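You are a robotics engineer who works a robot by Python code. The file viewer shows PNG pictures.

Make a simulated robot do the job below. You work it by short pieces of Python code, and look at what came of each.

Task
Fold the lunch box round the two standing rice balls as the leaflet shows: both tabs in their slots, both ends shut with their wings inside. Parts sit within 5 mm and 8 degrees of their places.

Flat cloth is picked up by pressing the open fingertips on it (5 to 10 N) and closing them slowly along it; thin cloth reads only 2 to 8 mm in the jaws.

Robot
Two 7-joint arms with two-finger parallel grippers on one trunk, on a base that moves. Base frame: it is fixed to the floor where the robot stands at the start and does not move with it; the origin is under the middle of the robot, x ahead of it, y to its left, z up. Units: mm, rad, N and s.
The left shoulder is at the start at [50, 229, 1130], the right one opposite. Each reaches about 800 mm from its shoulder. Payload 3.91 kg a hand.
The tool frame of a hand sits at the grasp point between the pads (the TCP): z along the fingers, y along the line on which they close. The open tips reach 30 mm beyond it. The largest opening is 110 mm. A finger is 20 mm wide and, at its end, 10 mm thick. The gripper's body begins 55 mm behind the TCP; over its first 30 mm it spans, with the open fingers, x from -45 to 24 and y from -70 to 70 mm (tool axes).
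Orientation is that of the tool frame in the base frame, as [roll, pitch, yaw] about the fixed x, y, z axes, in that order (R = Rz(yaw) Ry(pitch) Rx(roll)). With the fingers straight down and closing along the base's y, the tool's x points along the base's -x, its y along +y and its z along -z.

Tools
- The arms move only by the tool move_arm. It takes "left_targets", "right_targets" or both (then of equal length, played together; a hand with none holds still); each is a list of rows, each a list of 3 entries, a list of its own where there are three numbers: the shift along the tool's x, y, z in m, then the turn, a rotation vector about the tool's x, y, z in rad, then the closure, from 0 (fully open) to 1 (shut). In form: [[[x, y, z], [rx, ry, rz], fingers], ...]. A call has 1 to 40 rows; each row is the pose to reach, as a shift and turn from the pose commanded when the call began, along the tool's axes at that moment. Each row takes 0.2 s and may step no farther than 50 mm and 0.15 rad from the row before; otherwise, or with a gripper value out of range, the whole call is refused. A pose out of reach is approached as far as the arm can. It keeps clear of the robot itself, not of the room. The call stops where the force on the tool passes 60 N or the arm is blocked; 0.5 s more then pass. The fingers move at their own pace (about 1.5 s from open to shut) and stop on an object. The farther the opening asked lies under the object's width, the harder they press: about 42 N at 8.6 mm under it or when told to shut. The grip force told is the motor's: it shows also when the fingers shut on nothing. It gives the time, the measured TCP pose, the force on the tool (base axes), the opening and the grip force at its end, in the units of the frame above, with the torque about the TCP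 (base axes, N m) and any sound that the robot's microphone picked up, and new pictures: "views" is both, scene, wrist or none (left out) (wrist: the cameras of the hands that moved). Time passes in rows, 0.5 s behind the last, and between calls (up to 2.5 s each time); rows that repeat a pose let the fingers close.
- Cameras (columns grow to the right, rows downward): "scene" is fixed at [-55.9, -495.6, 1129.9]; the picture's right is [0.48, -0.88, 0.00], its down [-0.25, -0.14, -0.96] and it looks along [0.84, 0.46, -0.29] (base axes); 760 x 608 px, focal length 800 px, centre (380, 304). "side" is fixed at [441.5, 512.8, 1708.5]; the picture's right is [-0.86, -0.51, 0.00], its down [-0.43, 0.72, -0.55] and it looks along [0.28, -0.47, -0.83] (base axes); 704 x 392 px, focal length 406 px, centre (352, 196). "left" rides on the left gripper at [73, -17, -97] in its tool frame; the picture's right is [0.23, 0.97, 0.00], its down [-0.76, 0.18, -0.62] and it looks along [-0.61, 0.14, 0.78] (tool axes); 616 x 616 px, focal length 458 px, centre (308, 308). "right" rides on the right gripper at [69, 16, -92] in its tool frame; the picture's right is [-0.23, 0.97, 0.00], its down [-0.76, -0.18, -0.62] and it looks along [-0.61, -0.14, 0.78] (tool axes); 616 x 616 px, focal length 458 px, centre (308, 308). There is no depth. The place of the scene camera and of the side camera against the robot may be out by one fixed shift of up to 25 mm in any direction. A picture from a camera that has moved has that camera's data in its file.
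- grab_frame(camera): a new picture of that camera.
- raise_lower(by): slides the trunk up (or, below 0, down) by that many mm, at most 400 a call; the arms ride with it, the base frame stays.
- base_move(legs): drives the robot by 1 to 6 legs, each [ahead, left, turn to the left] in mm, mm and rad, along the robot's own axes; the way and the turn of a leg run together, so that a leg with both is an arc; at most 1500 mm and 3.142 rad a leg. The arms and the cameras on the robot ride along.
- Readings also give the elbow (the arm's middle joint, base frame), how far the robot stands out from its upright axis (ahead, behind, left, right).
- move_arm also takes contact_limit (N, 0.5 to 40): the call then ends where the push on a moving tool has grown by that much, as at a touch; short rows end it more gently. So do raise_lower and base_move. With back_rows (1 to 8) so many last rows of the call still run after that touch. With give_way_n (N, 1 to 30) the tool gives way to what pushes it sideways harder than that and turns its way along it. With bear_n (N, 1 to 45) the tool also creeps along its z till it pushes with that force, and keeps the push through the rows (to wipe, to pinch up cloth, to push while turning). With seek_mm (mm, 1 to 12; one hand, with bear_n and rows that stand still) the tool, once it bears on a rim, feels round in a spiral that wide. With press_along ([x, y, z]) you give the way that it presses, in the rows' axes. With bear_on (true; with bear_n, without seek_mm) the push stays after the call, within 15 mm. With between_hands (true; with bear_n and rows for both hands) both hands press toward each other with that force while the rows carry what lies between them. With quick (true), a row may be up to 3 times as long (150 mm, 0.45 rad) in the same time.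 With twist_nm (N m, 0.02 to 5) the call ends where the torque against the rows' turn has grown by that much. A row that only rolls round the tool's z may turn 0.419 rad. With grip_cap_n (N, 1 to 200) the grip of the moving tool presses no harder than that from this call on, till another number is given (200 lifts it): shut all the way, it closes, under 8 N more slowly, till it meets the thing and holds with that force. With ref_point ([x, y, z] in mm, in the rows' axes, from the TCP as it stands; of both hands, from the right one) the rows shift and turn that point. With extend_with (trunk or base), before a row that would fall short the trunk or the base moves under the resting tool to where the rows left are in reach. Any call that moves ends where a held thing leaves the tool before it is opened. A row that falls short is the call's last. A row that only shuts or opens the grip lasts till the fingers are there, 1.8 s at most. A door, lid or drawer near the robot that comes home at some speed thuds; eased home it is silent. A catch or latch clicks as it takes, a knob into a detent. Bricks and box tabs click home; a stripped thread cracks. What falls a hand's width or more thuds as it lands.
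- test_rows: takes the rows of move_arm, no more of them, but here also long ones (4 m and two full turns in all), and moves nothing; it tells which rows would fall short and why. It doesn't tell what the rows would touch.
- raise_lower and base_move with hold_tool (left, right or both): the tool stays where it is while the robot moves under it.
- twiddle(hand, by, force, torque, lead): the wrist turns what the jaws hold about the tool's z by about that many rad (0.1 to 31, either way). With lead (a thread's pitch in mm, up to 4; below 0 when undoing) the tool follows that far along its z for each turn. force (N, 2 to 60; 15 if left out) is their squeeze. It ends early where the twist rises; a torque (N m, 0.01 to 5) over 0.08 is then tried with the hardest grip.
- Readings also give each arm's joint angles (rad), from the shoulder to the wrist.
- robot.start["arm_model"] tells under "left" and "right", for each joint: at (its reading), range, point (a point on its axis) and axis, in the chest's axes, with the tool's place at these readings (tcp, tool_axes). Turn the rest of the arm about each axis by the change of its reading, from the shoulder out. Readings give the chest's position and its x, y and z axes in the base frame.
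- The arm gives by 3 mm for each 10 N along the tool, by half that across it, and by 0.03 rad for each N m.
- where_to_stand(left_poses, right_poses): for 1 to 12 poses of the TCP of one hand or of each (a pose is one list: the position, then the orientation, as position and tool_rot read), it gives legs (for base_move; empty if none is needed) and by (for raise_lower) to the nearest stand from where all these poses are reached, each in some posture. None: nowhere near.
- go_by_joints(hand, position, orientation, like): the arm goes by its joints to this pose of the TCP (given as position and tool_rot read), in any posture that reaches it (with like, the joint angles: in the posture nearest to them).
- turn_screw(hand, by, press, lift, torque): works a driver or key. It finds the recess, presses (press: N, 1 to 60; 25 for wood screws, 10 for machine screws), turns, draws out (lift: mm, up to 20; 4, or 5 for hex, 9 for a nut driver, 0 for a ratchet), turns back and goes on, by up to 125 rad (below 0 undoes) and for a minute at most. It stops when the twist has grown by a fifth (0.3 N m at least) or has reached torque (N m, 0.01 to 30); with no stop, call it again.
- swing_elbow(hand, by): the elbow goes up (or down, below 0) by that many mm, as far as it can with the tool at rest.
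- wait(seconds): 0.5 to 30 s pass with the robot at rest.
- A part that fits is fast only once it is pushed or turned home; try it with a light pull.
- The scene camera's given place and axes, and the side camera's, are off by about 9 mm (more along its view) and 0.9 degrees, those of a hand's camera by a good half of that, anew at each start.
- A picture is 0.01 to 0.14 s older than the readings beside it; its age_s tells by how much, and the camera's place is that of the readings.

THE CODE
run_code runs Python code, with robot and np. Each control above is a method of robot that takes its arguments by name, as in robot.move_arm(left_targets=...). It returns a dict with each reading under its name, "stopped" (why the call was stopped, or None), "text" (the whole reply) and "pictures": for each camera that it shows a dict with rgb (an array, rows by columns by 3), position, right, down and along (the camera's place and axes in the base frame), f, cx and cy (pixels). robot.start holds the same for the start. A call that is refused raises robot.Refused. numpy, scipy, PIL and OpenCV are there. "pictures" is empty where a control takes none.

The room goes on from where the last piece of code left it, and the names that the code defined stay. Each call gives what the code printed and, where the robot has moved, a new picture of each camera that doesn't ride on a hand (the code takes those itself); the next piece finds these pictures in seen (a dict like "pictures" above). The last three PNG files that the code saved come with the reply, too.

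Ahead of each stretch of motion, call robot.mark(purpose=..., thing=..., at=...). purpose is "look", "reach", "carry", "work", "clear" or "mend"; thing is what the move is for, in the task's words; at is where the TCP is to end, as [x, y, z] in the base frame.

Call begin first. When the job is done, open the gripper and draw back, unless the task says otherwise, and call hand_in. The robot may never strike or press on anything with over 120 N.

Request:
begin()

```text
The code runs in /workdir/runs/start0.
time_s: 0.0
left_position: [397.3, 125.7, 1053.4]
left_tool_rot: [-3.141, 0.0, -3.14]
left_ft_force: [0.1, -0.6, 0.4]
left_torque: [0.04, 0.01, 0.0]
left_width: 109.9
left_grip_force: 0.1
left_joint angles: [1.897, 0.67, -1.585, 1.934, -1.264, 1.656, -1.866]
left_elbow: [291.2, 405.8, 1212.7]
right_position: [364.8, -200.3, 1099.1]
right_tool_rot: [-3.141, 0.0, -3.141]
right_ft_force: [-0.2, -0.8, -0.3]
right_torque: [-0.04, 0.0, 0.0]
right_width: 110.1
right_grip_force: 0.0
right_joint angles: [1.646, 0.855, -1.101, 2.039, -1.267, 2.011, -1.878]
right_elbow: [265.0, -449.1, 1156.3]
trunk travel left (down, up): [-350.0, 153.0]
robot x, y, heading: [-1.6, 0.6, -0.002]
stands out: [442.0, 295.0, 463.0, 520.0]
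chest position: [0.1, 2.1, 1130.8]
chest axes: [[1.0, 0.0, 0.0], [0.0, 1.0, 0.0], [0.0, 0.0, 1.0]]
at 0 s; pictures: scene, side
```

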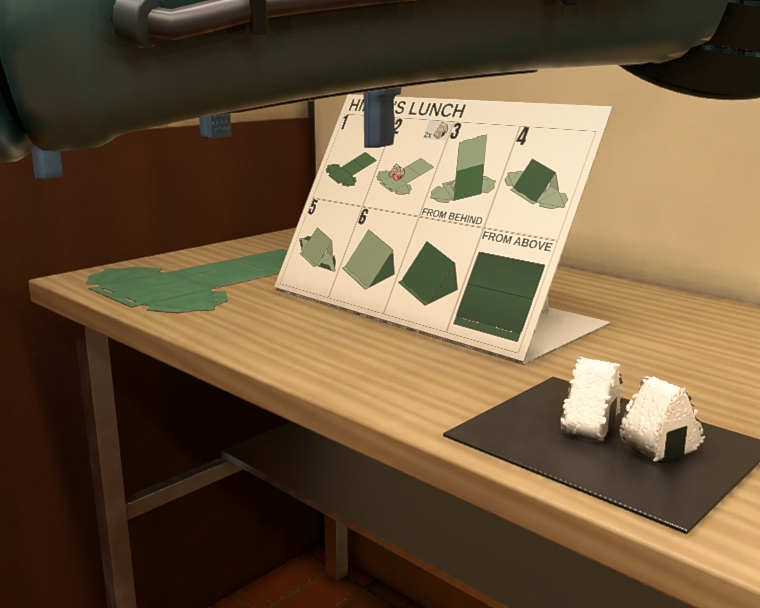

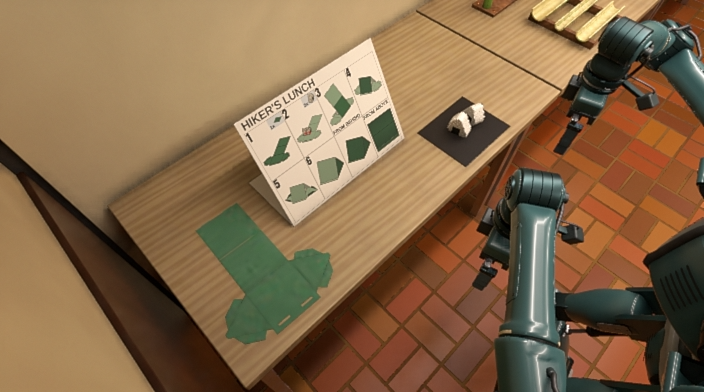

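```python
from PIL import Image
import cv2, json
print(robot.start.keys())
print({k:v for k,v in robot.start.items() if k not in('pictures','text')})
P={}
for c in ['scene','side','left','right']:
    r=robot.grab_frame(camera=c)
    p=r['pictures'][c]; P[c]=p
    print(c,{k:v for k,v in p.items() if k!='rgb'})
    Image.fromarray(p['rgb']).save(f'{c}0.png')
im=Image.fromarray(P['scene']['rgb']).crop((270,85,620,365)).resize((1400,1120),Image.LANCZOS); im.save('leaf.png')
```

```text
dict_keys(['stopped', 'text', 'time_s', 'left_position', 'left_tool_rot', 'left_ft_force', 'left_torque', 'left_width', 'left_grip_force', 'left_joint angles', 'left_elbow', 'right_position', 'right_tool_rot', 'right_ft_force', 'right_torque', 'right_width', 'right_grip_force', 'right_joint angles', 'right_elbow', 'trunk travel left (down, up)', 'robot x, y, heading', 'stands out', 'chest position', 'chest axes', 'pictures', 'arm_model'])
{'stopped': None, 'time_s': 0.0, 'left_position': [397.3, 125.7, 1053.4], 'left_tool_rot': [-3.141, 0.0, -3.14], 'left_ft_force': [0.1, -0.6, 0.4], 'left_torque': [0.04, 0.01, 0.0], 'left_width': 109.9, 'left_grip_force': 0.1, 'left_joint angles': [1.897, 0.67, -1.585, 1.934, -1.264, 1.656, -1.866], 'left_elbow': [291.2, 405.8, 1212.7], 'right_position': [364.8, -200.3, 1099.1], 'right_tool_rot': [-3.141, 0.0, -3.141], 'right_ft_force': [-0.2, -0.8, -0.3], 'right_torque': [-0.04, 0.0, 0.0], 'right_width': 110.1, 'right_grip_force': 0.0, 'right_joint angles': [1.646, 0.855, -1.101, 2.039, -1.267, 2.011, -1.878], 'right_elbow': [265.0, -449.1, 1156.3], 'trunk travel left (down, up)': [-350.0, 153.0], 'robot x, y, heading': [-1.6, 0.6, -0.002], 'stands out': [442.0, 295.0, 463.0, 520.0], 'chest position': [0.1, 2.1, 1130.8], 'chest axes': [[1.0, 0.0, 0.0], [0.0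, 1.0, 0.0], [0.0, 0.0, 1.0]], 'arm_model': {'left': {'at': [1.89752, 0.66933, -1.58476, 1.93313, -1.26432, 1.65544, -1.86506], 'range': [[-1.15192, 2.96706], [-0.40143, 2.56563], [-2.56563, 2.56563], [0.03491, 2.51327], [-2.86234, 2.86234], [-2.00713, 2.00713], [-3.00197, 3.00197]], 'point': [[50.0, 164.6, 0.0], [50.0, 229.0, 0.0], [119.1, 286.7, 23.4], [292.1, 405.7, 81.7], [338.1, 320.2, 95.9], [397.3, 125.8, 113.1], [397.3, 125.8, 58.1]], 'axis': [[0.0, -1.0, 0.0], [-0.3209, 0.0, 0.9471], [-0.7427, -0.6205, -0.2516], [0.3127, 0.0109, -0.9498], [-0.2904, 0.9531, -0.0846], [0.9566, 0.2915, 0.0006], [-0.0006, -0.0001, 1.0]], 'slides': [False, False, False, False, False, False, False], 'tcp': [397.4, 125.8, -76.9], 'tool_axes': [[-1.0, -0.0016, -0.0006], [-0.0016, 1.0, 0.0001], [0.0006, 0.0001, -1.0]]}, 'right': {'at': [1.64654, 0.85504, -1.10183, 2.03889, -1.26711, 2.00992, -1.87745], 'range': [[-1.15192, 2.96706], [-0.40143, 2.56563], [-2.56563, 2.56563], [0.03491, 2.51327], [-2.86234, 2.86234], [-2.00713, 2.00713], [-3.00197, 3.00197]], 'point': [[50.0, -164.6, 0.0], [50.0, -229.0, 0.0], [110.8, -299.2, 4.6], [265.6, -451.2, 25.4], [309.2, -376.6, 71.7], [365.0, -200.6, 158.4], [365.0, -200.6, 103.4]], 'axis': [[0.0, -1.0, 0.0], [0.0756, 0.0, -0.9971], [0.6543, -0.7546, 0.0496], [-0.4076, -0.2966, 0.8637], [0.2734, 0.8628, 0.4252], [-0.9533, 0.302, 0.0001], [0.0, 0.0001, -1.0]], 'slides': [False, False, False, False, False, False, False], 'tcp': [365.0, -200.6, -31.6], 'tool_axes': [[-1.0, 0.0002, 0.0], [0.0002, 1.0, 0.0001], [0.0, 0.0001, -1.0]]}}}
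scene {'position': array([ -55.9, -495.6, 1129.9]), 'right': array([ 0.4754, -0.8797,  0.    ]), 'down': array([-0.2549, -0.1378, -0.9571]), 'along': array([ 0.842 ,  0.4551, -0.2897]), 'f': 799.9, 'cx': 380.0, 'cy': 304.0, 'age_s': 0.027}
side {'position': array([ 441.5,  512.8, 1708.5]), 'right': array([-0.8595, -0.5112,  0.    ]), 'down': array([-0.4268,  0.7176, -0.5503]), 'along': array([ 0.2813, -0.473 , -0.8349]), 'f': 405.7, 'cx': 352.0, 'cy': 196.0, 'age_s': 0.025}
left {'position': array([ 322.2,  108.5, 1149.1]), 'right': array([-2.278e-01,  9.737e-01,  6.000e-04]), 'down': array([0.761 , 0.1776, 0.6241]), 'along': array([ 0.6075,  0.1426, -0.7814]), 'f': 458.1, 'cx': 308.0, 'cy': 308.0, 'age_s': 0.051}
right {'position': array([ 296.9, -182.2, 1189.9]), 'right': array([ 2.260e-01,  9.741e-01, -2.000e-04]), 'down': array([ 0.7624, -0.1767,  0.6225]), 'along': array([ 0.6063, -0.1409, -0.7826]), 'f': 458.1, 'cx': 308.0, 'cy': 308.0, 'age_s': 0.036}
at 0 s; pictures: left0.png, right0.png, leaf.png
```

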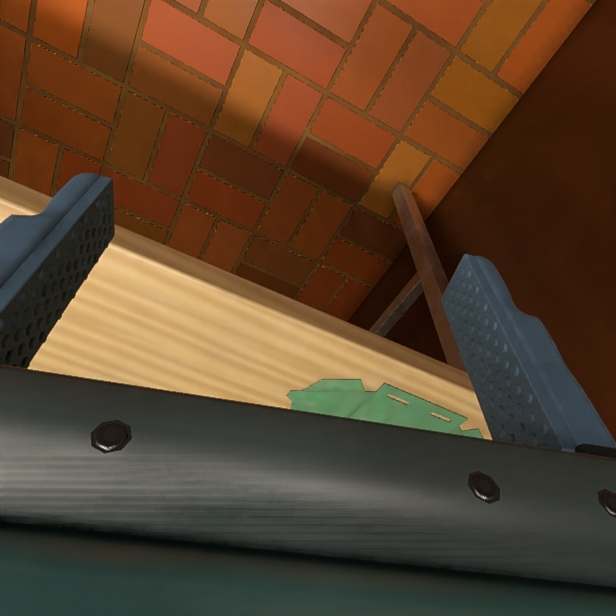

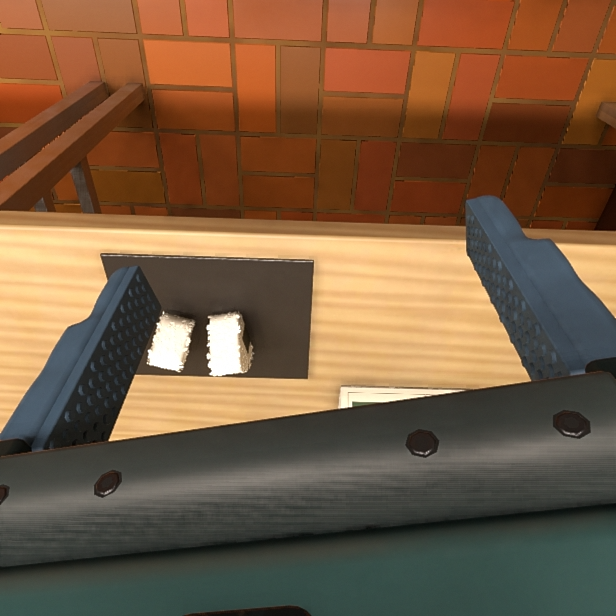

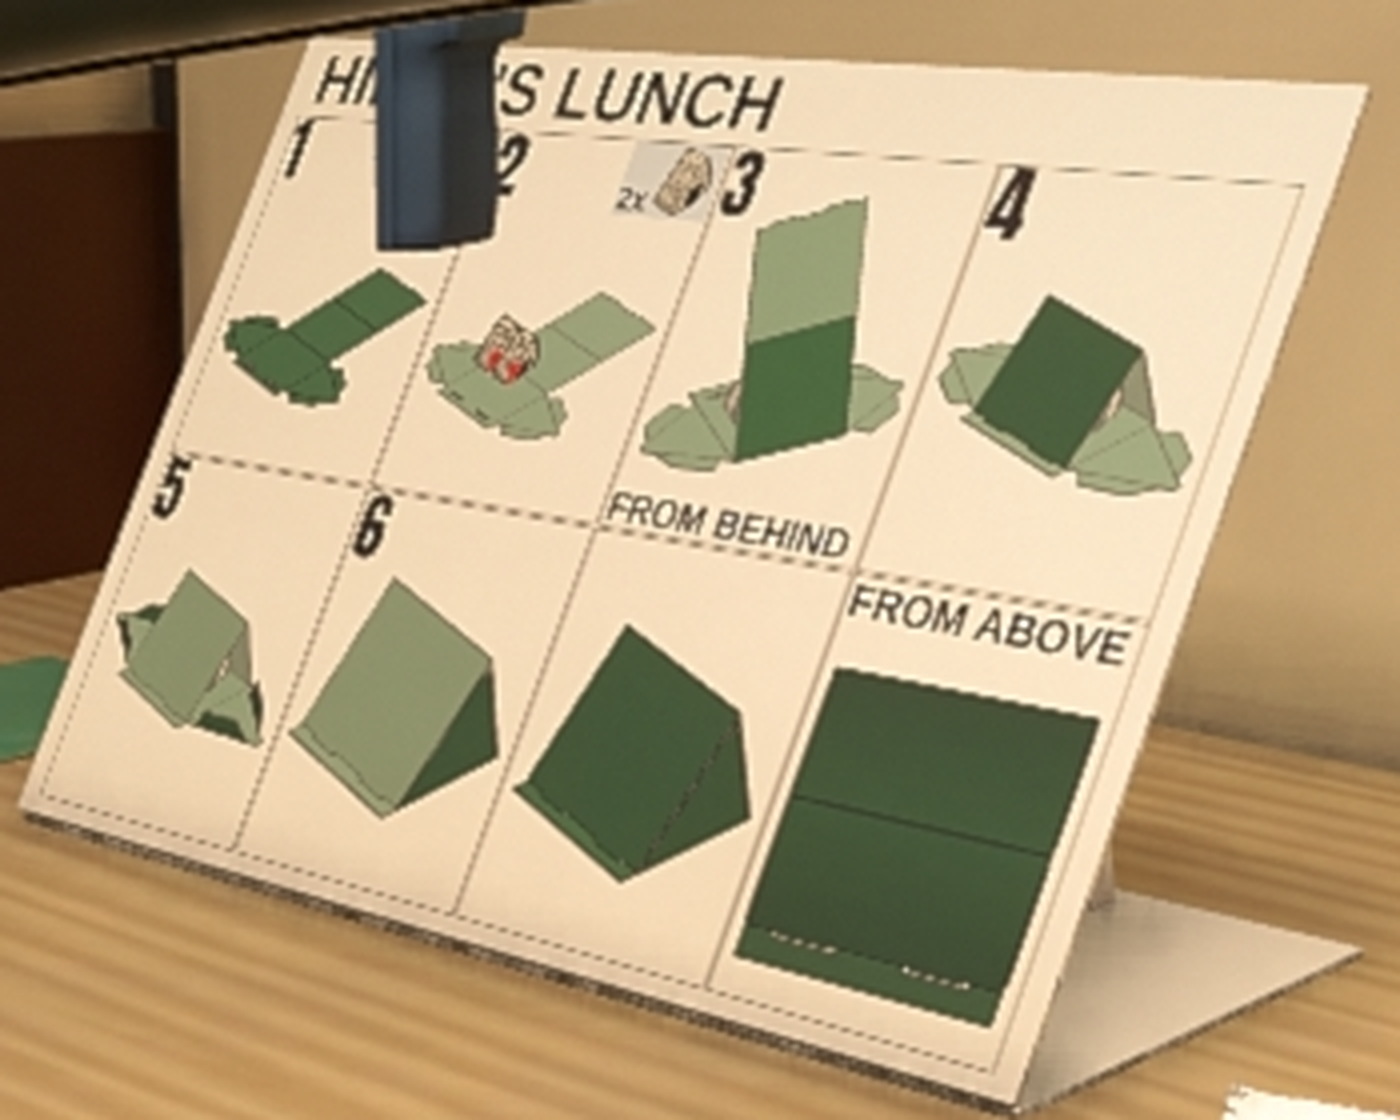

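```python
def avg(c,n=6):
    a=[robot.grab_frame(camera=c)['pictures'][c] for _ in range(n)]
    p=dict(a[-1]); p['rgb']=np.mean([q['rgb'].astype(float) for q in a],0).round().astype(np.uint8); return p
def crop(p,box,s,name,grid=None):
    im=Image.fromarray(p['rgb']).crop(box); im=im.resize((int(im.width*s),int(im.height*s)),Image.BICUBIC)
    if grid:
        from PIL import ImageDraw
        d=ImageDraw.Draw(im)
        for x in range((box[0]//grid+1)*grid,box[2],grid):
            X=(x-box[0]+0.5)*s; d.line([(X,0),(X,8)],fill=(255,0,0)); d.text((X+2,8),str(x),fill=(255,255,0))
        for y in range((box[1]//grid+1)*grid,box[3],grid):
            Y=(y-box[1]+0.5)*s; d.line([(0,Y),(8,Y)],fill=(255,0,0)); d.text((10,Y-4),str(y),fill=(255,255,0))
    im.save(name)
S0=avg('scene'); D0=avg('side'); L0=avg('left'); R0=avg('right')
crop(D0,(180,190,350,360),7,'a.png',10)
crop(S0,(70,235,300,325),6,'b.png',10)
crop(S0,(290,130,580,290),5,'c.png',10)
```

```text
at 0 s; pictures: a.png, b.png, c.png
```

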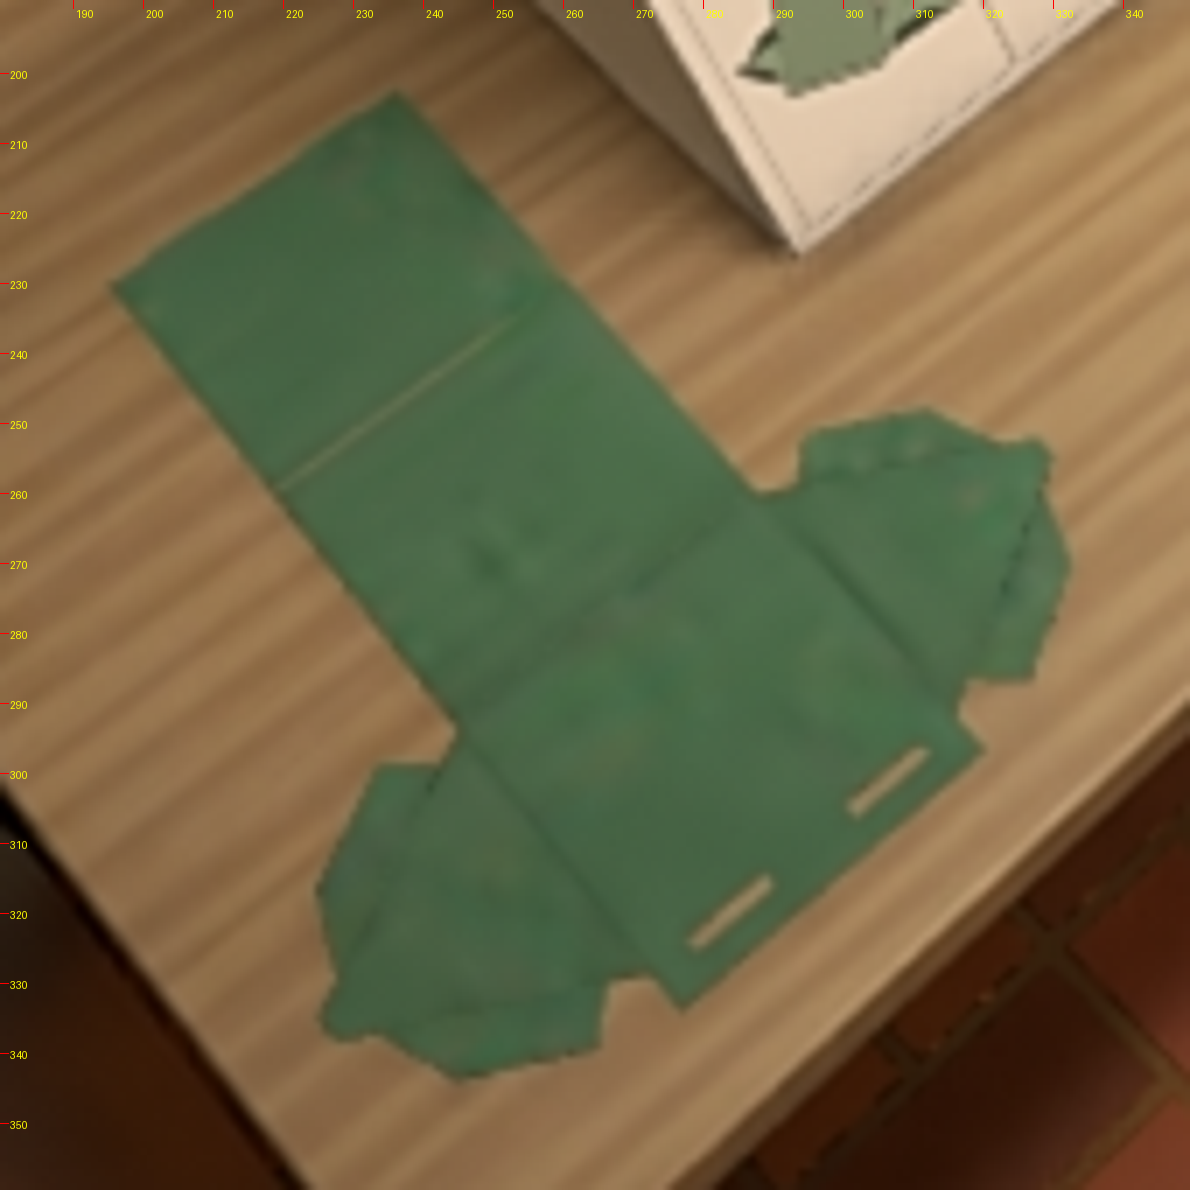

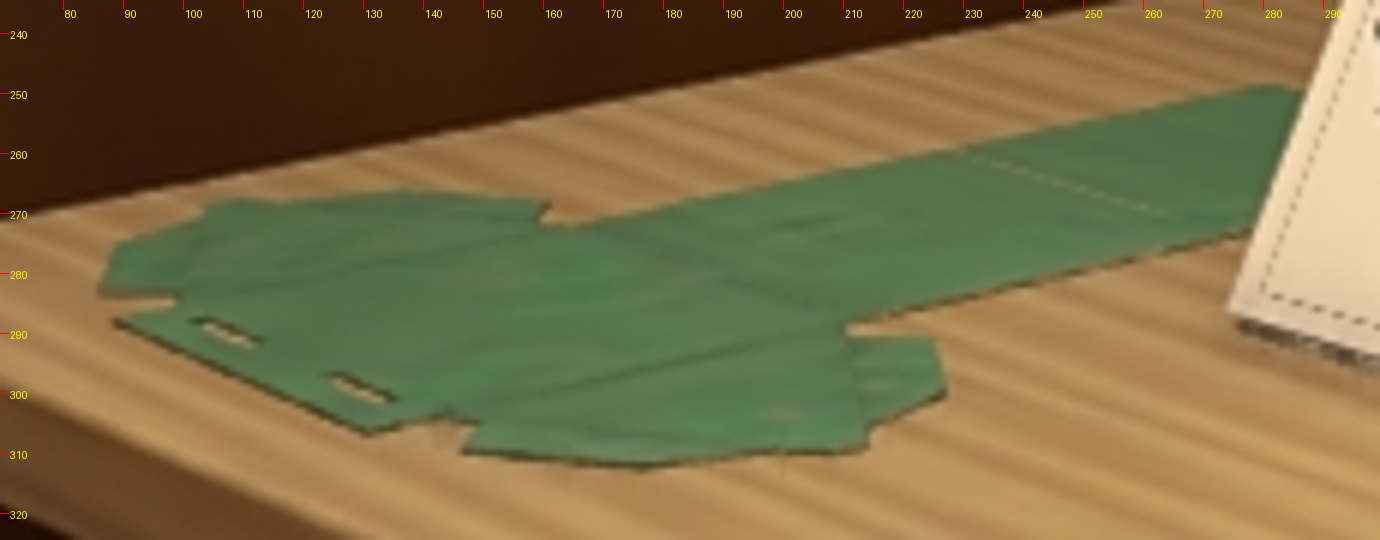

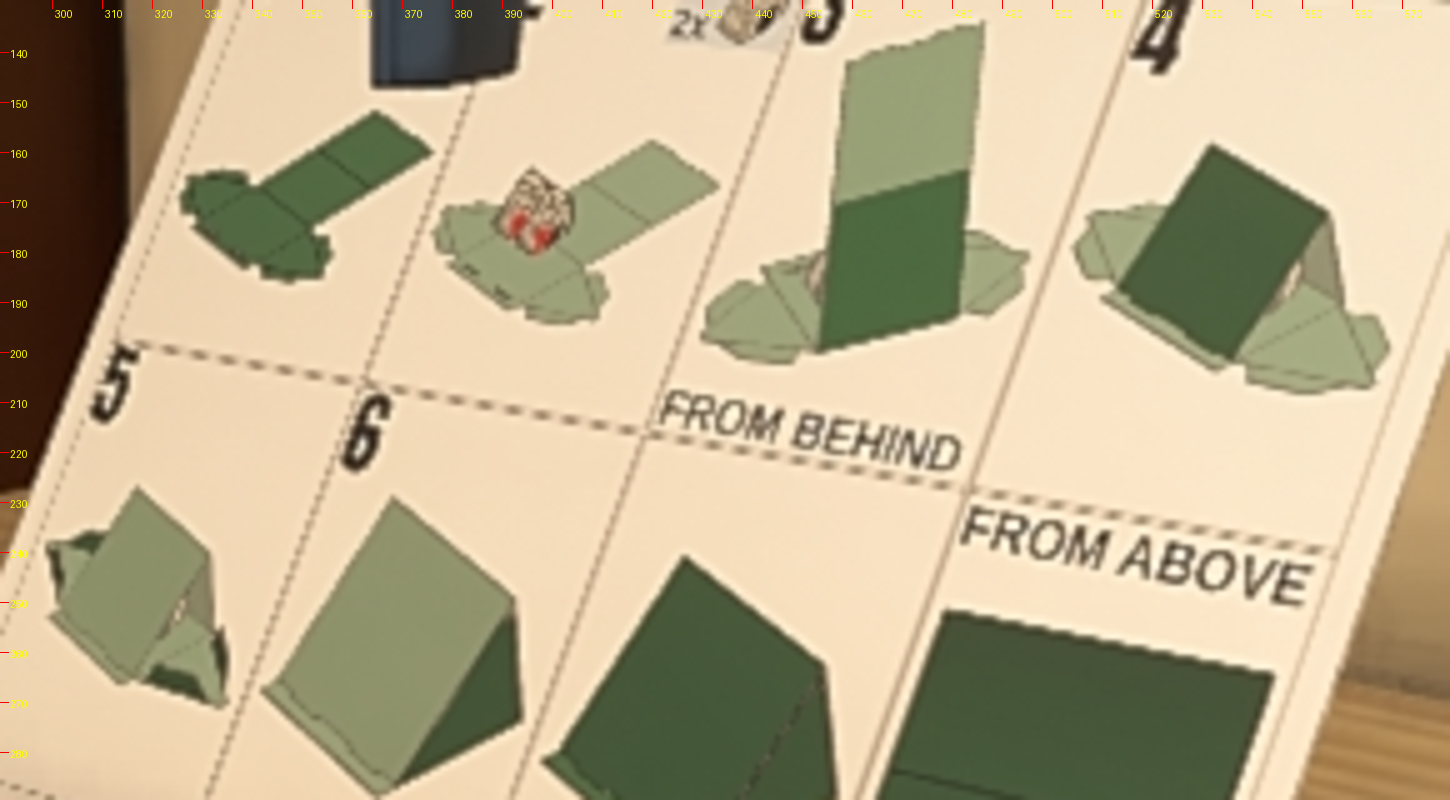

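```python
def ray(p,u,v):
    d=np.array(p['along'])+np.array(p['right'])*(u-p['cx'])/p['f']+np.array(p['down'])*(v-p['cy'])/p['f']
    return np.array(p['position'],float),d/np.linalg.norm(d)
def onz(p,u,v,z):
    o,d=ray(p,u,v); return o+d*(z-o[2])/d[2]
def proj(p,X):
    d=np.array(X,float)-p['position']; z=d@p['along']
    return np.stack([p['cx']+p['f']*(d@p['right'])/z, p['cy']+p['f']*(d@p['down'])/z],-1)
def tri(*obs):
    A=np.zeros((3,3)); b=np.zeros(3); rs=[]
    for p,u,v in obs:
        o,d=ray(p,u,v); M=np.eye(3)-np.outer(d,d); A+=M; b+=M@o; rs.append((o,M))
    X=np.linalg.solve(A,b); return X.round(1),[round(float(np.linalg.norm(M@(X-o))),1) for o,M in rs]
np.set_printoptions(suppress=True,precision=2,linewidth=150)
crop(L0,(270,360,510,450),5,'a.png',10)
crop(R0,(80,230,400,420),4,'b.png',10)
crop(S0,(430,340,760,540),4,'c.png',10)
print('lip L',tri((S0,88,288),(D0,276.5,333.5)))
print('lip R',tri((S0,131,306.5),(D0,320,296)))
print('back R',tri((S0,210,288.5),(D0,287.5,259.5)))
print('back L',tri((S0,165,272),(D0,244.5,293.5)))
print('far L',tri((S0,283,248.5),(D0,195,230)))
print('leaflet',tri((S0,275,288),(D0,293.5,225)))
```

```text
lip L (array([704.3, 392.2, 820.9]), [5.9, 5.9])
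lip R (array([669.6, 274.7, 819.8]), [5.8, 5.8])
back R (array([785.4, 238.8, 819.9]), [6.1, 6.1])
back L (array([820.6, 356.7, 821.2]), [7.1, 7.1])
far L (array([1032.8,  289.3,  820.5]), [9.1, 9.1])
leaflet (array([826.4, 155.1, 821.6]), [5.7, 5.7])
at 0 s; pictures: a.png, b.png, c.png
```

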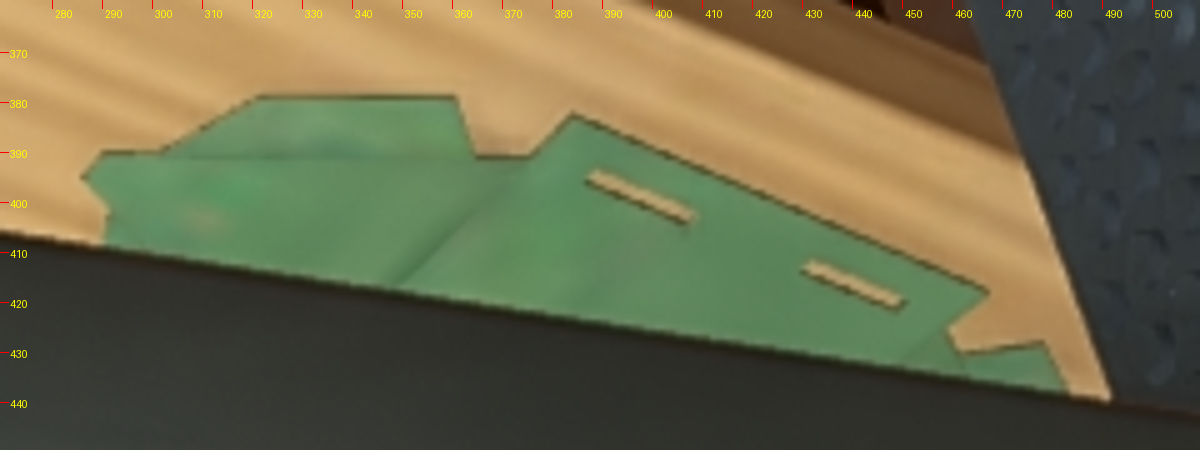

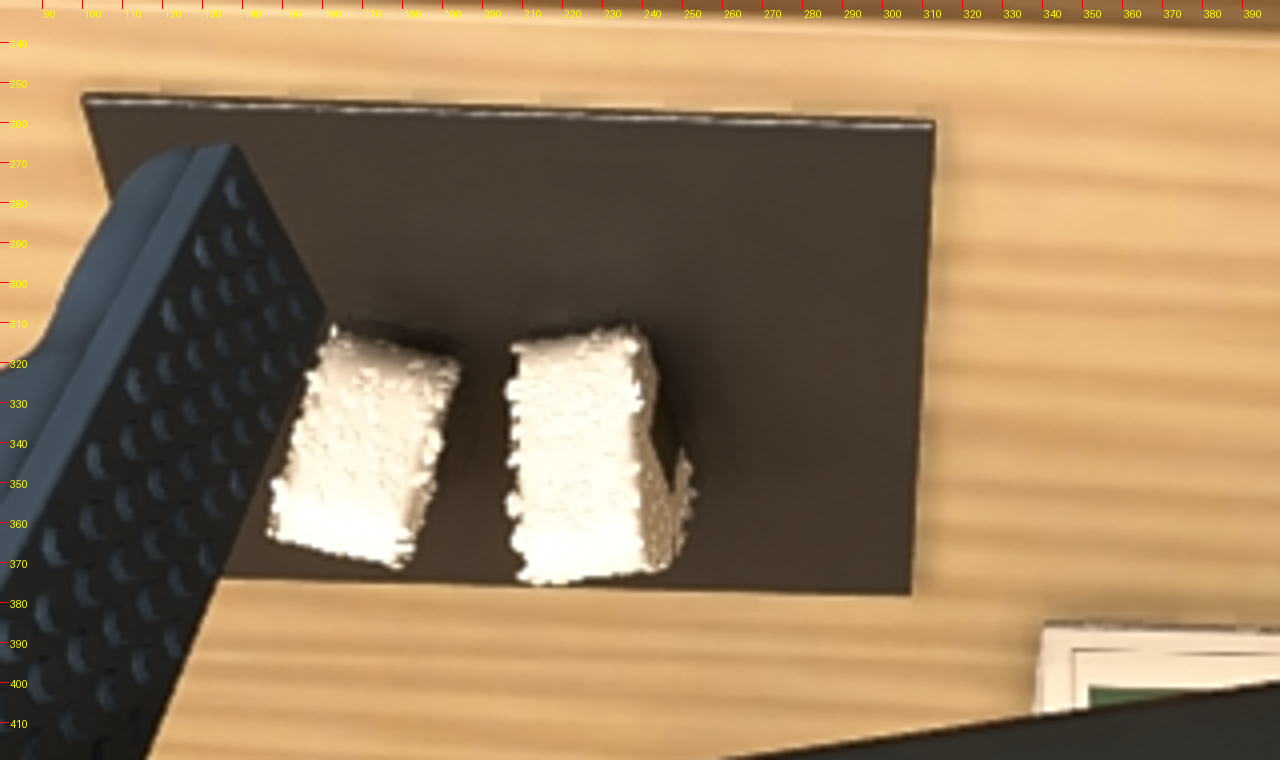

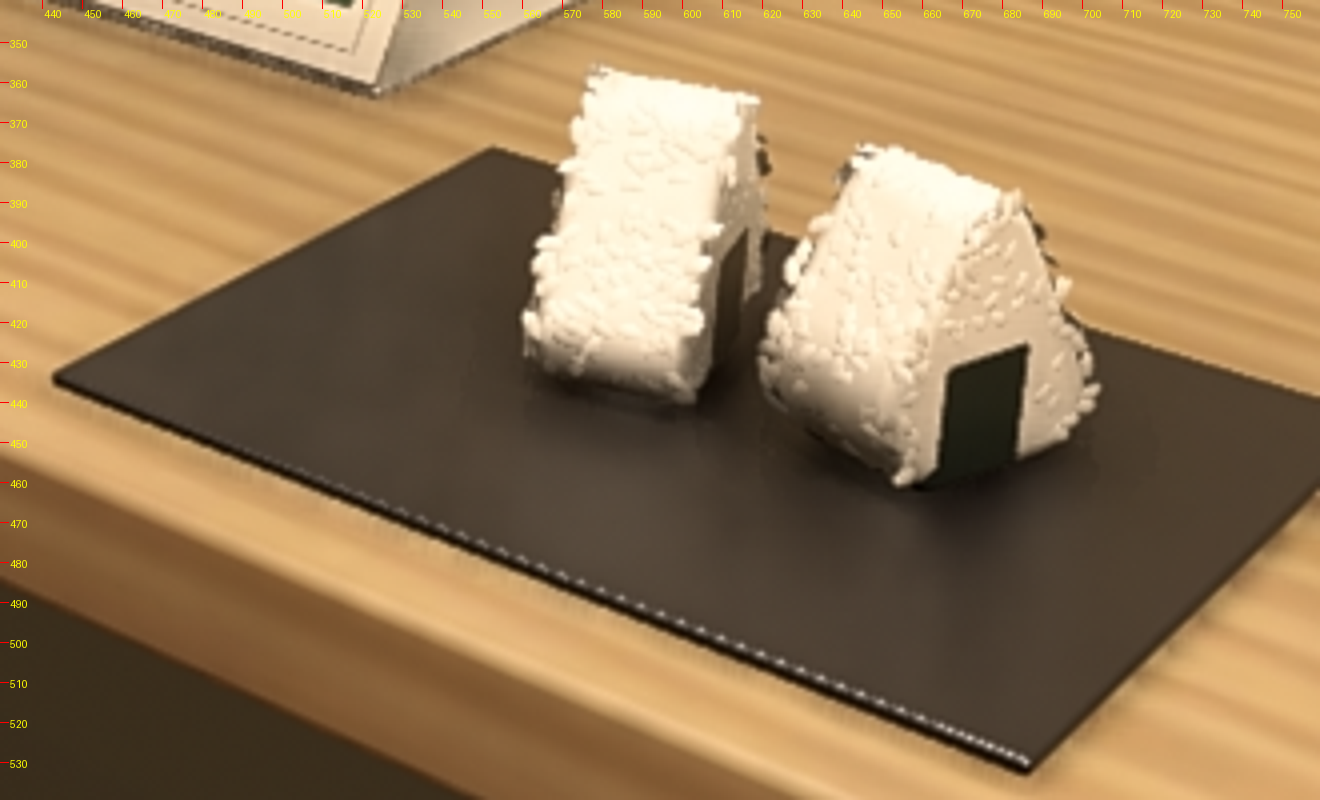

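```python
print('lip R', tri((L0,384,382.5),(D0,320,296)), tri((L0,384,382.5),(S0,131,306.5)))
print('lip L', tri((L0,467,417.5),(D0,276.5,333.5)), tri((L0,467,417.5),(S0,88,288)))
print('mat nearL', tri((R0,313,260),(S0,443,433)))
print('mat nearR', tri((R0,100,253),(S0,686,530)))
print('mat farL', tri((R0,307,378),(S0,552.5,376)))
print('leaflet R', tri((R0,340,385),(S0,523,362)))
crop(D0,(400,80,530,180),8,'b.png',10)
def topdown(p,z,x0,x1,y0,y1,s,name,grid=50):
    # image up = +x, left = +y
    xs=np.arange(x1,x0,-1/s); ys=np.arange(y1,y0,-1/s)
    X,Y=np.meshgrid(xs,ys,indexing='ij'); uv=proj(p,np.stack([X,Y,np.full_like(X,z)],-1)).astype(np.float32)
    im=cv2.remap(p['rgb'],uv[...,0],uv[...,1],cv2.INTER_CUBIC)
    if grid:
        for x in range(int(np.ceil(x0/grid))*grid,int(x1),grid):
            r=int((x1-x)*s); cv2.line(im,(0,r),(12,r),(255,0,0),1); cv2.putText(im,str(x),(14,r+4),0,0.4,(255,255,0),1)
        for y in range(int(np.ceil(y0/grid))*grid,int(y1),grid):
            c=int((y1-y)*s); cv2.line(im,(c,0),(c,12),(255,0,0),1); cv2.putText(im,str(y),(c-10,24),0,0.4,(255,255,0),1)
    if name: Image.fromarray(im).save(name)
    return im
topdown(D0,820,350,1300,-600,750,1,'a.png',100);
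topdown(D0,820,620,1100,100,560,2.4,'c.png',20);
```

```text
lip R (array([668. , 275.3, 809.4]), [0.7, 0.7]) (array([663.4, 267.6, 821.5]), [5.8, 5.8])
lip L (array([705. , 392.6, 806.7]), [2.0, 2.0]) (array([691. , 374.9, 826.3]), [4.9, 4.9])
mat nearL (array([ 535.1, -235.2,  813.8]), [4.3, 4.3])
mat nearR (array([ 489. , -444.6,  802.4]), [7.9, 7.9])
mat farL (array([ 699.7, -281.7,  815.1]), [8.4, 8.4])
leaflet R (array([ 716.8, -244.4,  818.4]), [7.9, 7.9])
at 0 s; pictures: b.png, a.png, c.png
```

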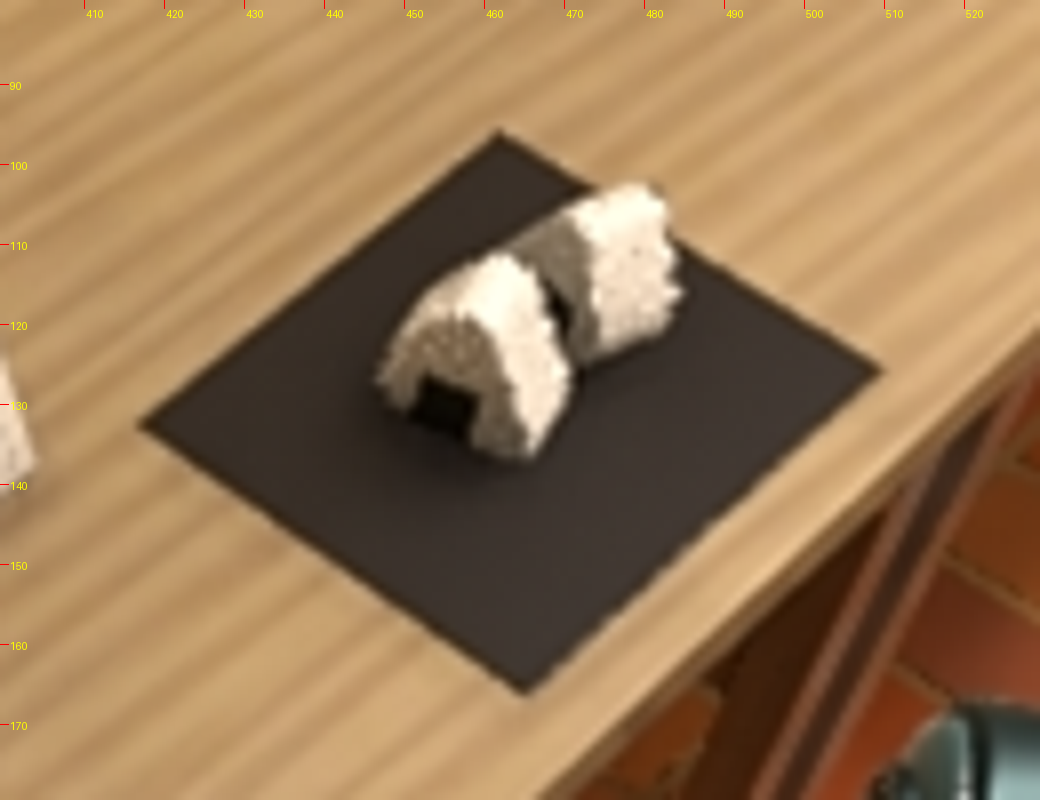

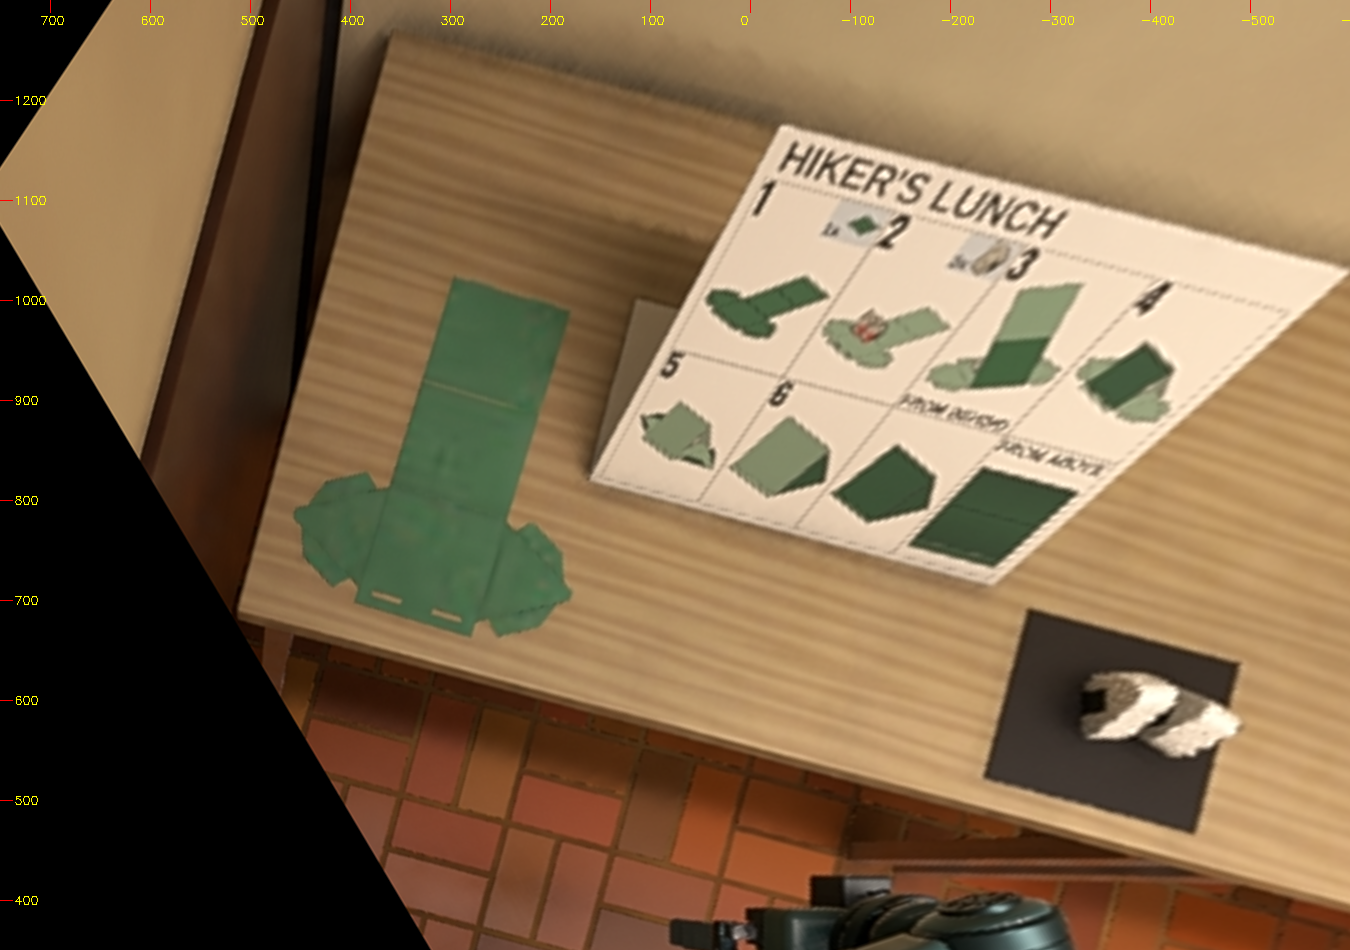

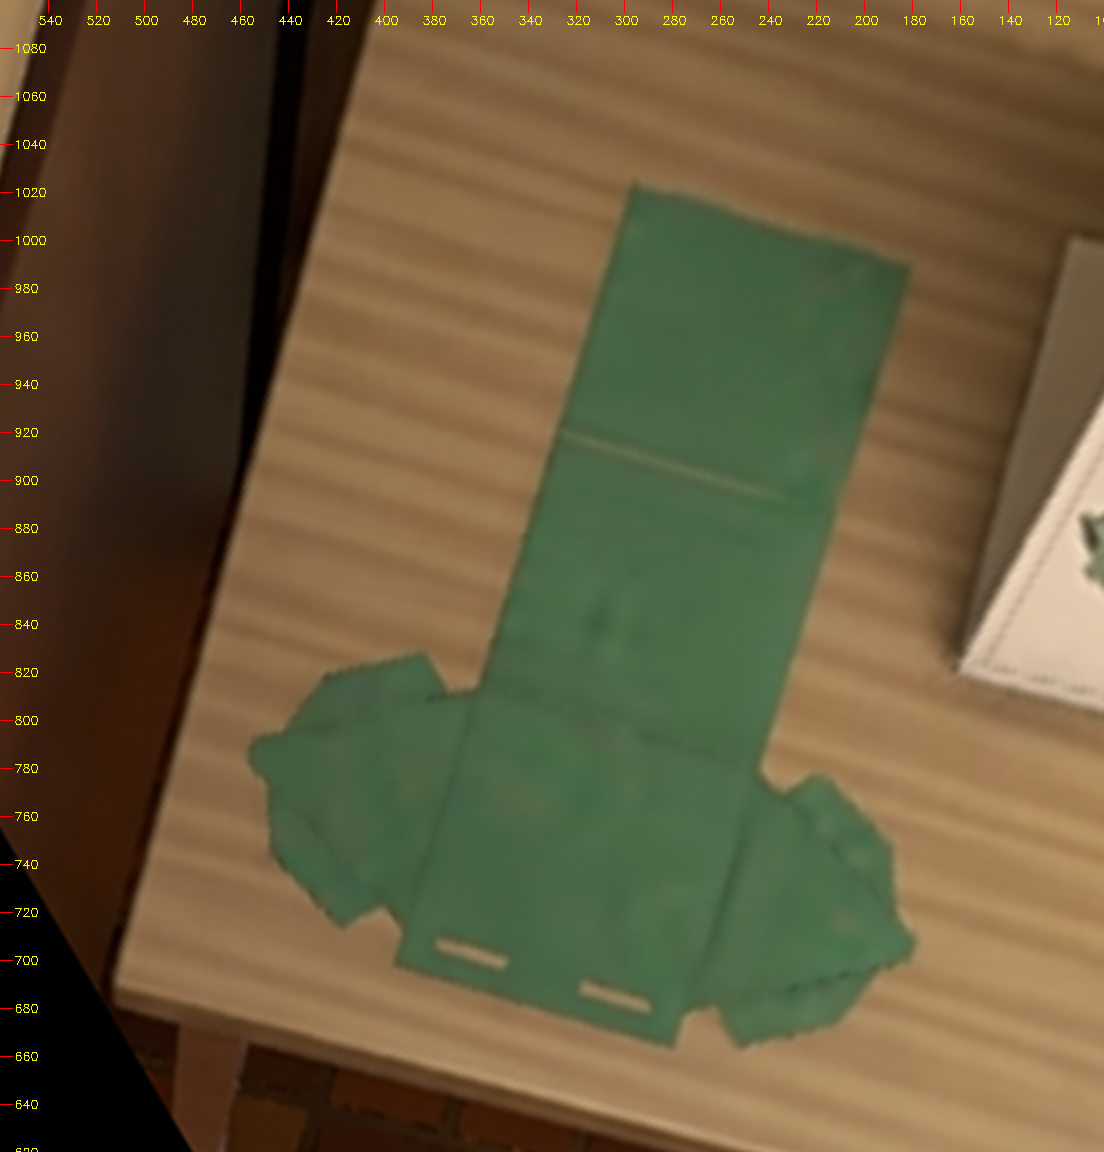

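```python
print('wall-floor L cam',[onz(L0,u,v,0) for u,v in[(592,0),(430,215),(352,318)]])
for z in (810,820):
    print(z,'table edge side',[onz(D0,u,v,z) for u,v in[(109,208),(246,388),(560,92)]])
    print(z,'table edge R',[onz(R0,u,v,z) for u,v in[(0,225),(300,234),(600,243)]])
    print(z,'lip L cam',[onz(L0,u,v,z) for u,v in[(384,382.5),(467,417.5),(286,395)]])
    print(z,'mat R cam',[onz(R0,u,v,z) for u,v in[(313,260),(100,253),(307,378)]])
    print(z,'mat D cam',[onz(D0,u,v,z) for u,v in[(465,166.5),(510,125.5),(416.5,132.5),(462,95.5)]])
    print(z,'mat S cam',[onz(S0,u,v,z) for u,v in[(443,433),(686,530),(552.5,376)]])
print('leaflet top R',tri((S0,612,106),(D0,372,38)),'top L',tri((S0,348,94),(D0,234,123)))
print('R cam table legs',[onz(R0,u,v,0) for u,v in[(140,90),(100,88),(605,110)]], onz(L0,400,188,0))
Image.fromarray(D0['rgb']).resize((1408,784),Image.BICUBIC).save('a.png')
Image.fromarray((255*(S0['rgb']/255.)**0.6).astype(np.uint8)).resize((1140,912),Image.BICUBIC).save('b.png')
```

```text
wall-floor L cam [array([278.77, 708.43,   0.  ]), array([818.75, 571.53,   0.  ]), array([1223.6 ,  467.72,    0.  ])]
810 table edge side [array([1268.55,  359.12,  810.  ]), array([690.77, 512.94, 810.  ]), array([ 376.81, -677.34,  810.  ])]
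810 table edge R [array([ 431.09, -506.32,  810.  ]), array([ 503.03, -237.85,  810.  ]), array([576.98,  38.08, 810.  ])]
810 lip L cam [array([668.12, 274.62, 810.  ]), array([703.32, 389.12, 810.  ]), array([712.49, 174.78, 810.  ])]
810 mat R cam [array([ 533.88, -232.28,  810.  ]), array([ 479.55, -431.25,  810.  ]), array([ 696.05, -276.16,  810.  ])]
810 mat D cam [array([ 523.94, -241.78,  810.  ]), array([ 466.7, -455.6,  810. ]), array([ 695.24, -287.09,  810.  ]), array([ 639.55, -502.47,  810.  ])]
810 mat S cam [array([ 548.05, -233.66,  810.  ]), array([ 487.73, -450.12,  810.  ]), array([ 728.49, -280.27,  810.  ])]
820 table edge side [array([1259.34,  360.83,  820.  ]), array([688.  , 512.94, 820.  ]), array([ 377.53, -664.1 ,  820.  ])]
820 table edge R [array([ 427.55, -497.79,  820.  ]), array([ 497.61, -236.38,  820.  ]), array([569.61,  32.29, 820.  ])]
820 lip L cam [array([657.91, 269.72, 820.  ]), array([692.08, 380.84, 820.  ]), array([700.98, 172.82, 820.  ])]
820 mat R cam [array([ 527.65, -230.96,  820.  ]), array([ 474.74, -424.69,  820.  ]), array([ 685.54, -273.68,  820.  ])]
820 mat D cam [array([ 523.03, -233.38,  820.  ]), array([ 466.42, -444.82,  820.  ]), array([ 692.42, -278.19,  820.  ]), array([ 637.35, -491.17,  820.  ])]
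820 mat S cam [array([ 529.17, -241.85,  820.  ]), array([ 470.74, -451.54,  820.  ]), array([ 703.97, -287.  ,  820.  ])]
leaflet top R (array([ 857.3, -286.8, 1078.4]), [6.4, 6.4]) top L (array([ 968.6,  117.2, 1080. ]), [8.0, 8.0])
R cam table legs [array([ 474.06, -638.9 ,    0.  ]), array([ 448.24, -730.5 ,    0.  ]), array([775.78, 459.27,   0.  ])] [762.99 463.2    0.  ]
at 0 s; pictures: a.png, b.png
```

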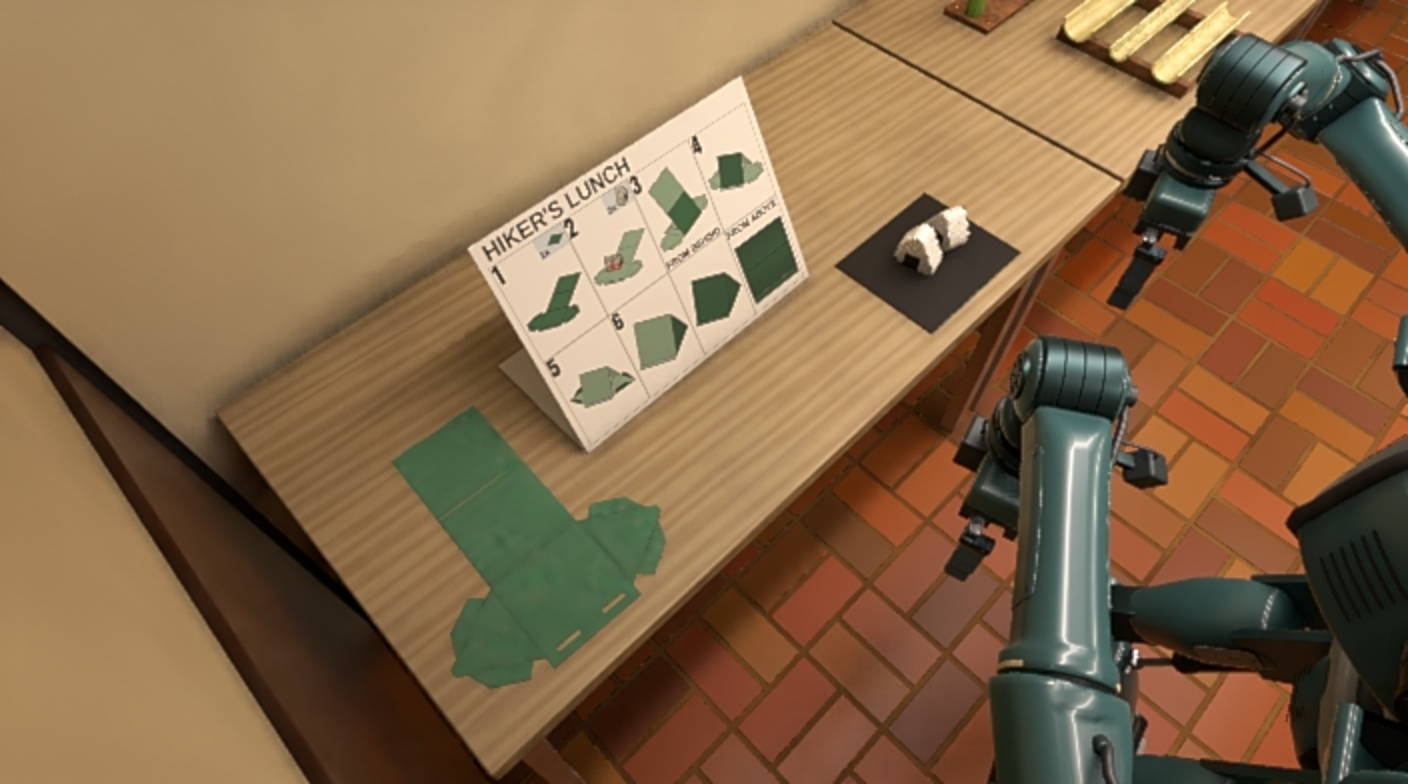

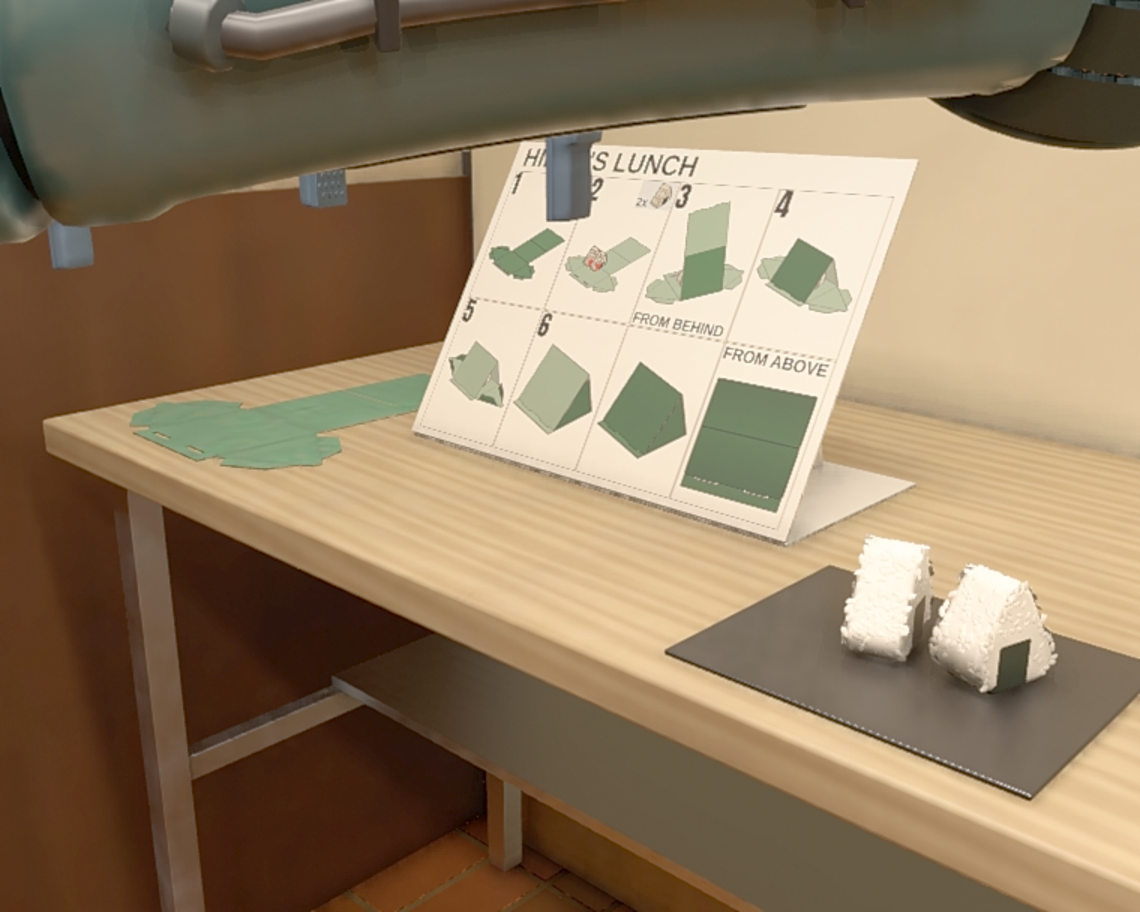

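```python
from scipy.spatial.transform import Rotation as Rot, Slerp
from scipy.optimize import least_squares
TH=np.radians(-14.5)
RT=Rot.from_euler('z',TH).as_matrix()   # table frame -> base
def T2B(u,v,z): return RT@np.array([u,v,z],float)
def B2T(p): return (RT.T@np.array(p,float).T).T
def rpy2R(r): return Rot.from_euler('xyz',r).as_matrix()
def R2rpy(R): return Rot.from_matrix(R).as_euler('xyz')
def Rax(ax,deg): 
    ax=np.array(ax,float); return Rot.from_rotvec(ax/np.linalg.norm(ax)*np.radians(deg)).as_matrix()
def Rdown(camdeg):
    "fingers down; tool x (camera side) points at this heading in the base frame"
    a=np.radians(camdeg); x=np.array([np.cos(a),np.sin(a),0]); z=np.array([0,0,-1.]); return np.stack([x,np.cross(z,x),z],1)
AM=robot.start['arm_model']
def fk(h,q):
    m=AM[h]; R=np.eye(3); t=np.zeros(3); pts=[]
    for i in range(7):
        p=np.array(m['point'][i]); a=np.array(m['axis'][i]); a=a/np.linalg.norm(a)
        pts.append(R@p+t)
        Ri=Rot.from_rotvec(a*(q[i]-m['at'][i])).as_matrix()
        t=t+R@(p-Ri@p); R=R@Ri
    return R@np.array(m['tcp'])+t, R@np.array(m['tool_axes']).T, np.array(pts)
def ik(h,p,R,q0,w=3.0,qref=None):
    lo,hi=np.array(AM[h]['range']).T; qref=np.array(q0 if qref is None else qref)
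    def f(q):
        P,Q,_=fk(h,q); return np.r_[P-p,200*Rot.from_matrix(Q@R.T).as_rotvec(),w*0.1*(q-qref)]
    s=least_squares(f,np.clip(q0,lo+1e-3,hi-1e-3),bounds=(lo,hi)); return s.x,np.linalg.norm(s.fun[:6])
for h in AM: print(h, fk(h,AM[h]['at'])[2], np.linalg.norm(fk(h,[0,0,0,0.035,0,0,0])[2][5]-fk(h,[0,0,0,0.035,0,0,0])[2][1]))
def pose6(p,R): return [float(x) for x in p]+[float(x) for x in R2rpy(R)]
Lp=[pose6(T2B(870,495,850),Rdown(-104.5)),pose6(T2B(640,499,950),Rdown(-104.5)),pose6(T2B(640,609,850),Rdown(75.5))]
Rp=[pose6(T2B(640,388,850),Rdown(-104.5)),pose6(T2B(640,480,855),Rdown(75.5))]
try:
    r=robot.where_to_stand(left_poses=Lp,right_poses=Rp); print(r['text'])
except Exception as e: print(e)
r=robot.test_rows(left_targets=[[[-0.25,0,0.1],[0,0,0],0]]); print(r)
```

```text
left [[ 50.  164.6   0. ]
 [ 50.  229.    0. ]
 [119.1 286.7  23.4]
 [292.1 405.7  81.7]
 [338.1 320.2  95.9]
 [397.3 125.8 113.1]
 [397.3 125.8  58.1]] 610.6186671994093
right [[  50.  -164.6    0. ]
 [  50.  -229.     0. ]
 [ 110.8 -299.2    4.6]
 [ 265.6 -451.2   25.4]
 [ 309.2 -376.6   71.7]
 [ 365.  -200.6  158.4]
 [ 365.  -200.6  103.4]] 610.5561643792138
legs: [[450.0, 225.0, 0.0]]
by: 0.0
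{'stopped': None, 'text': 'every row is in reach', 'every row is in reach': '', 'pictures': {}}
at 0 s; pictures: scene, side
```

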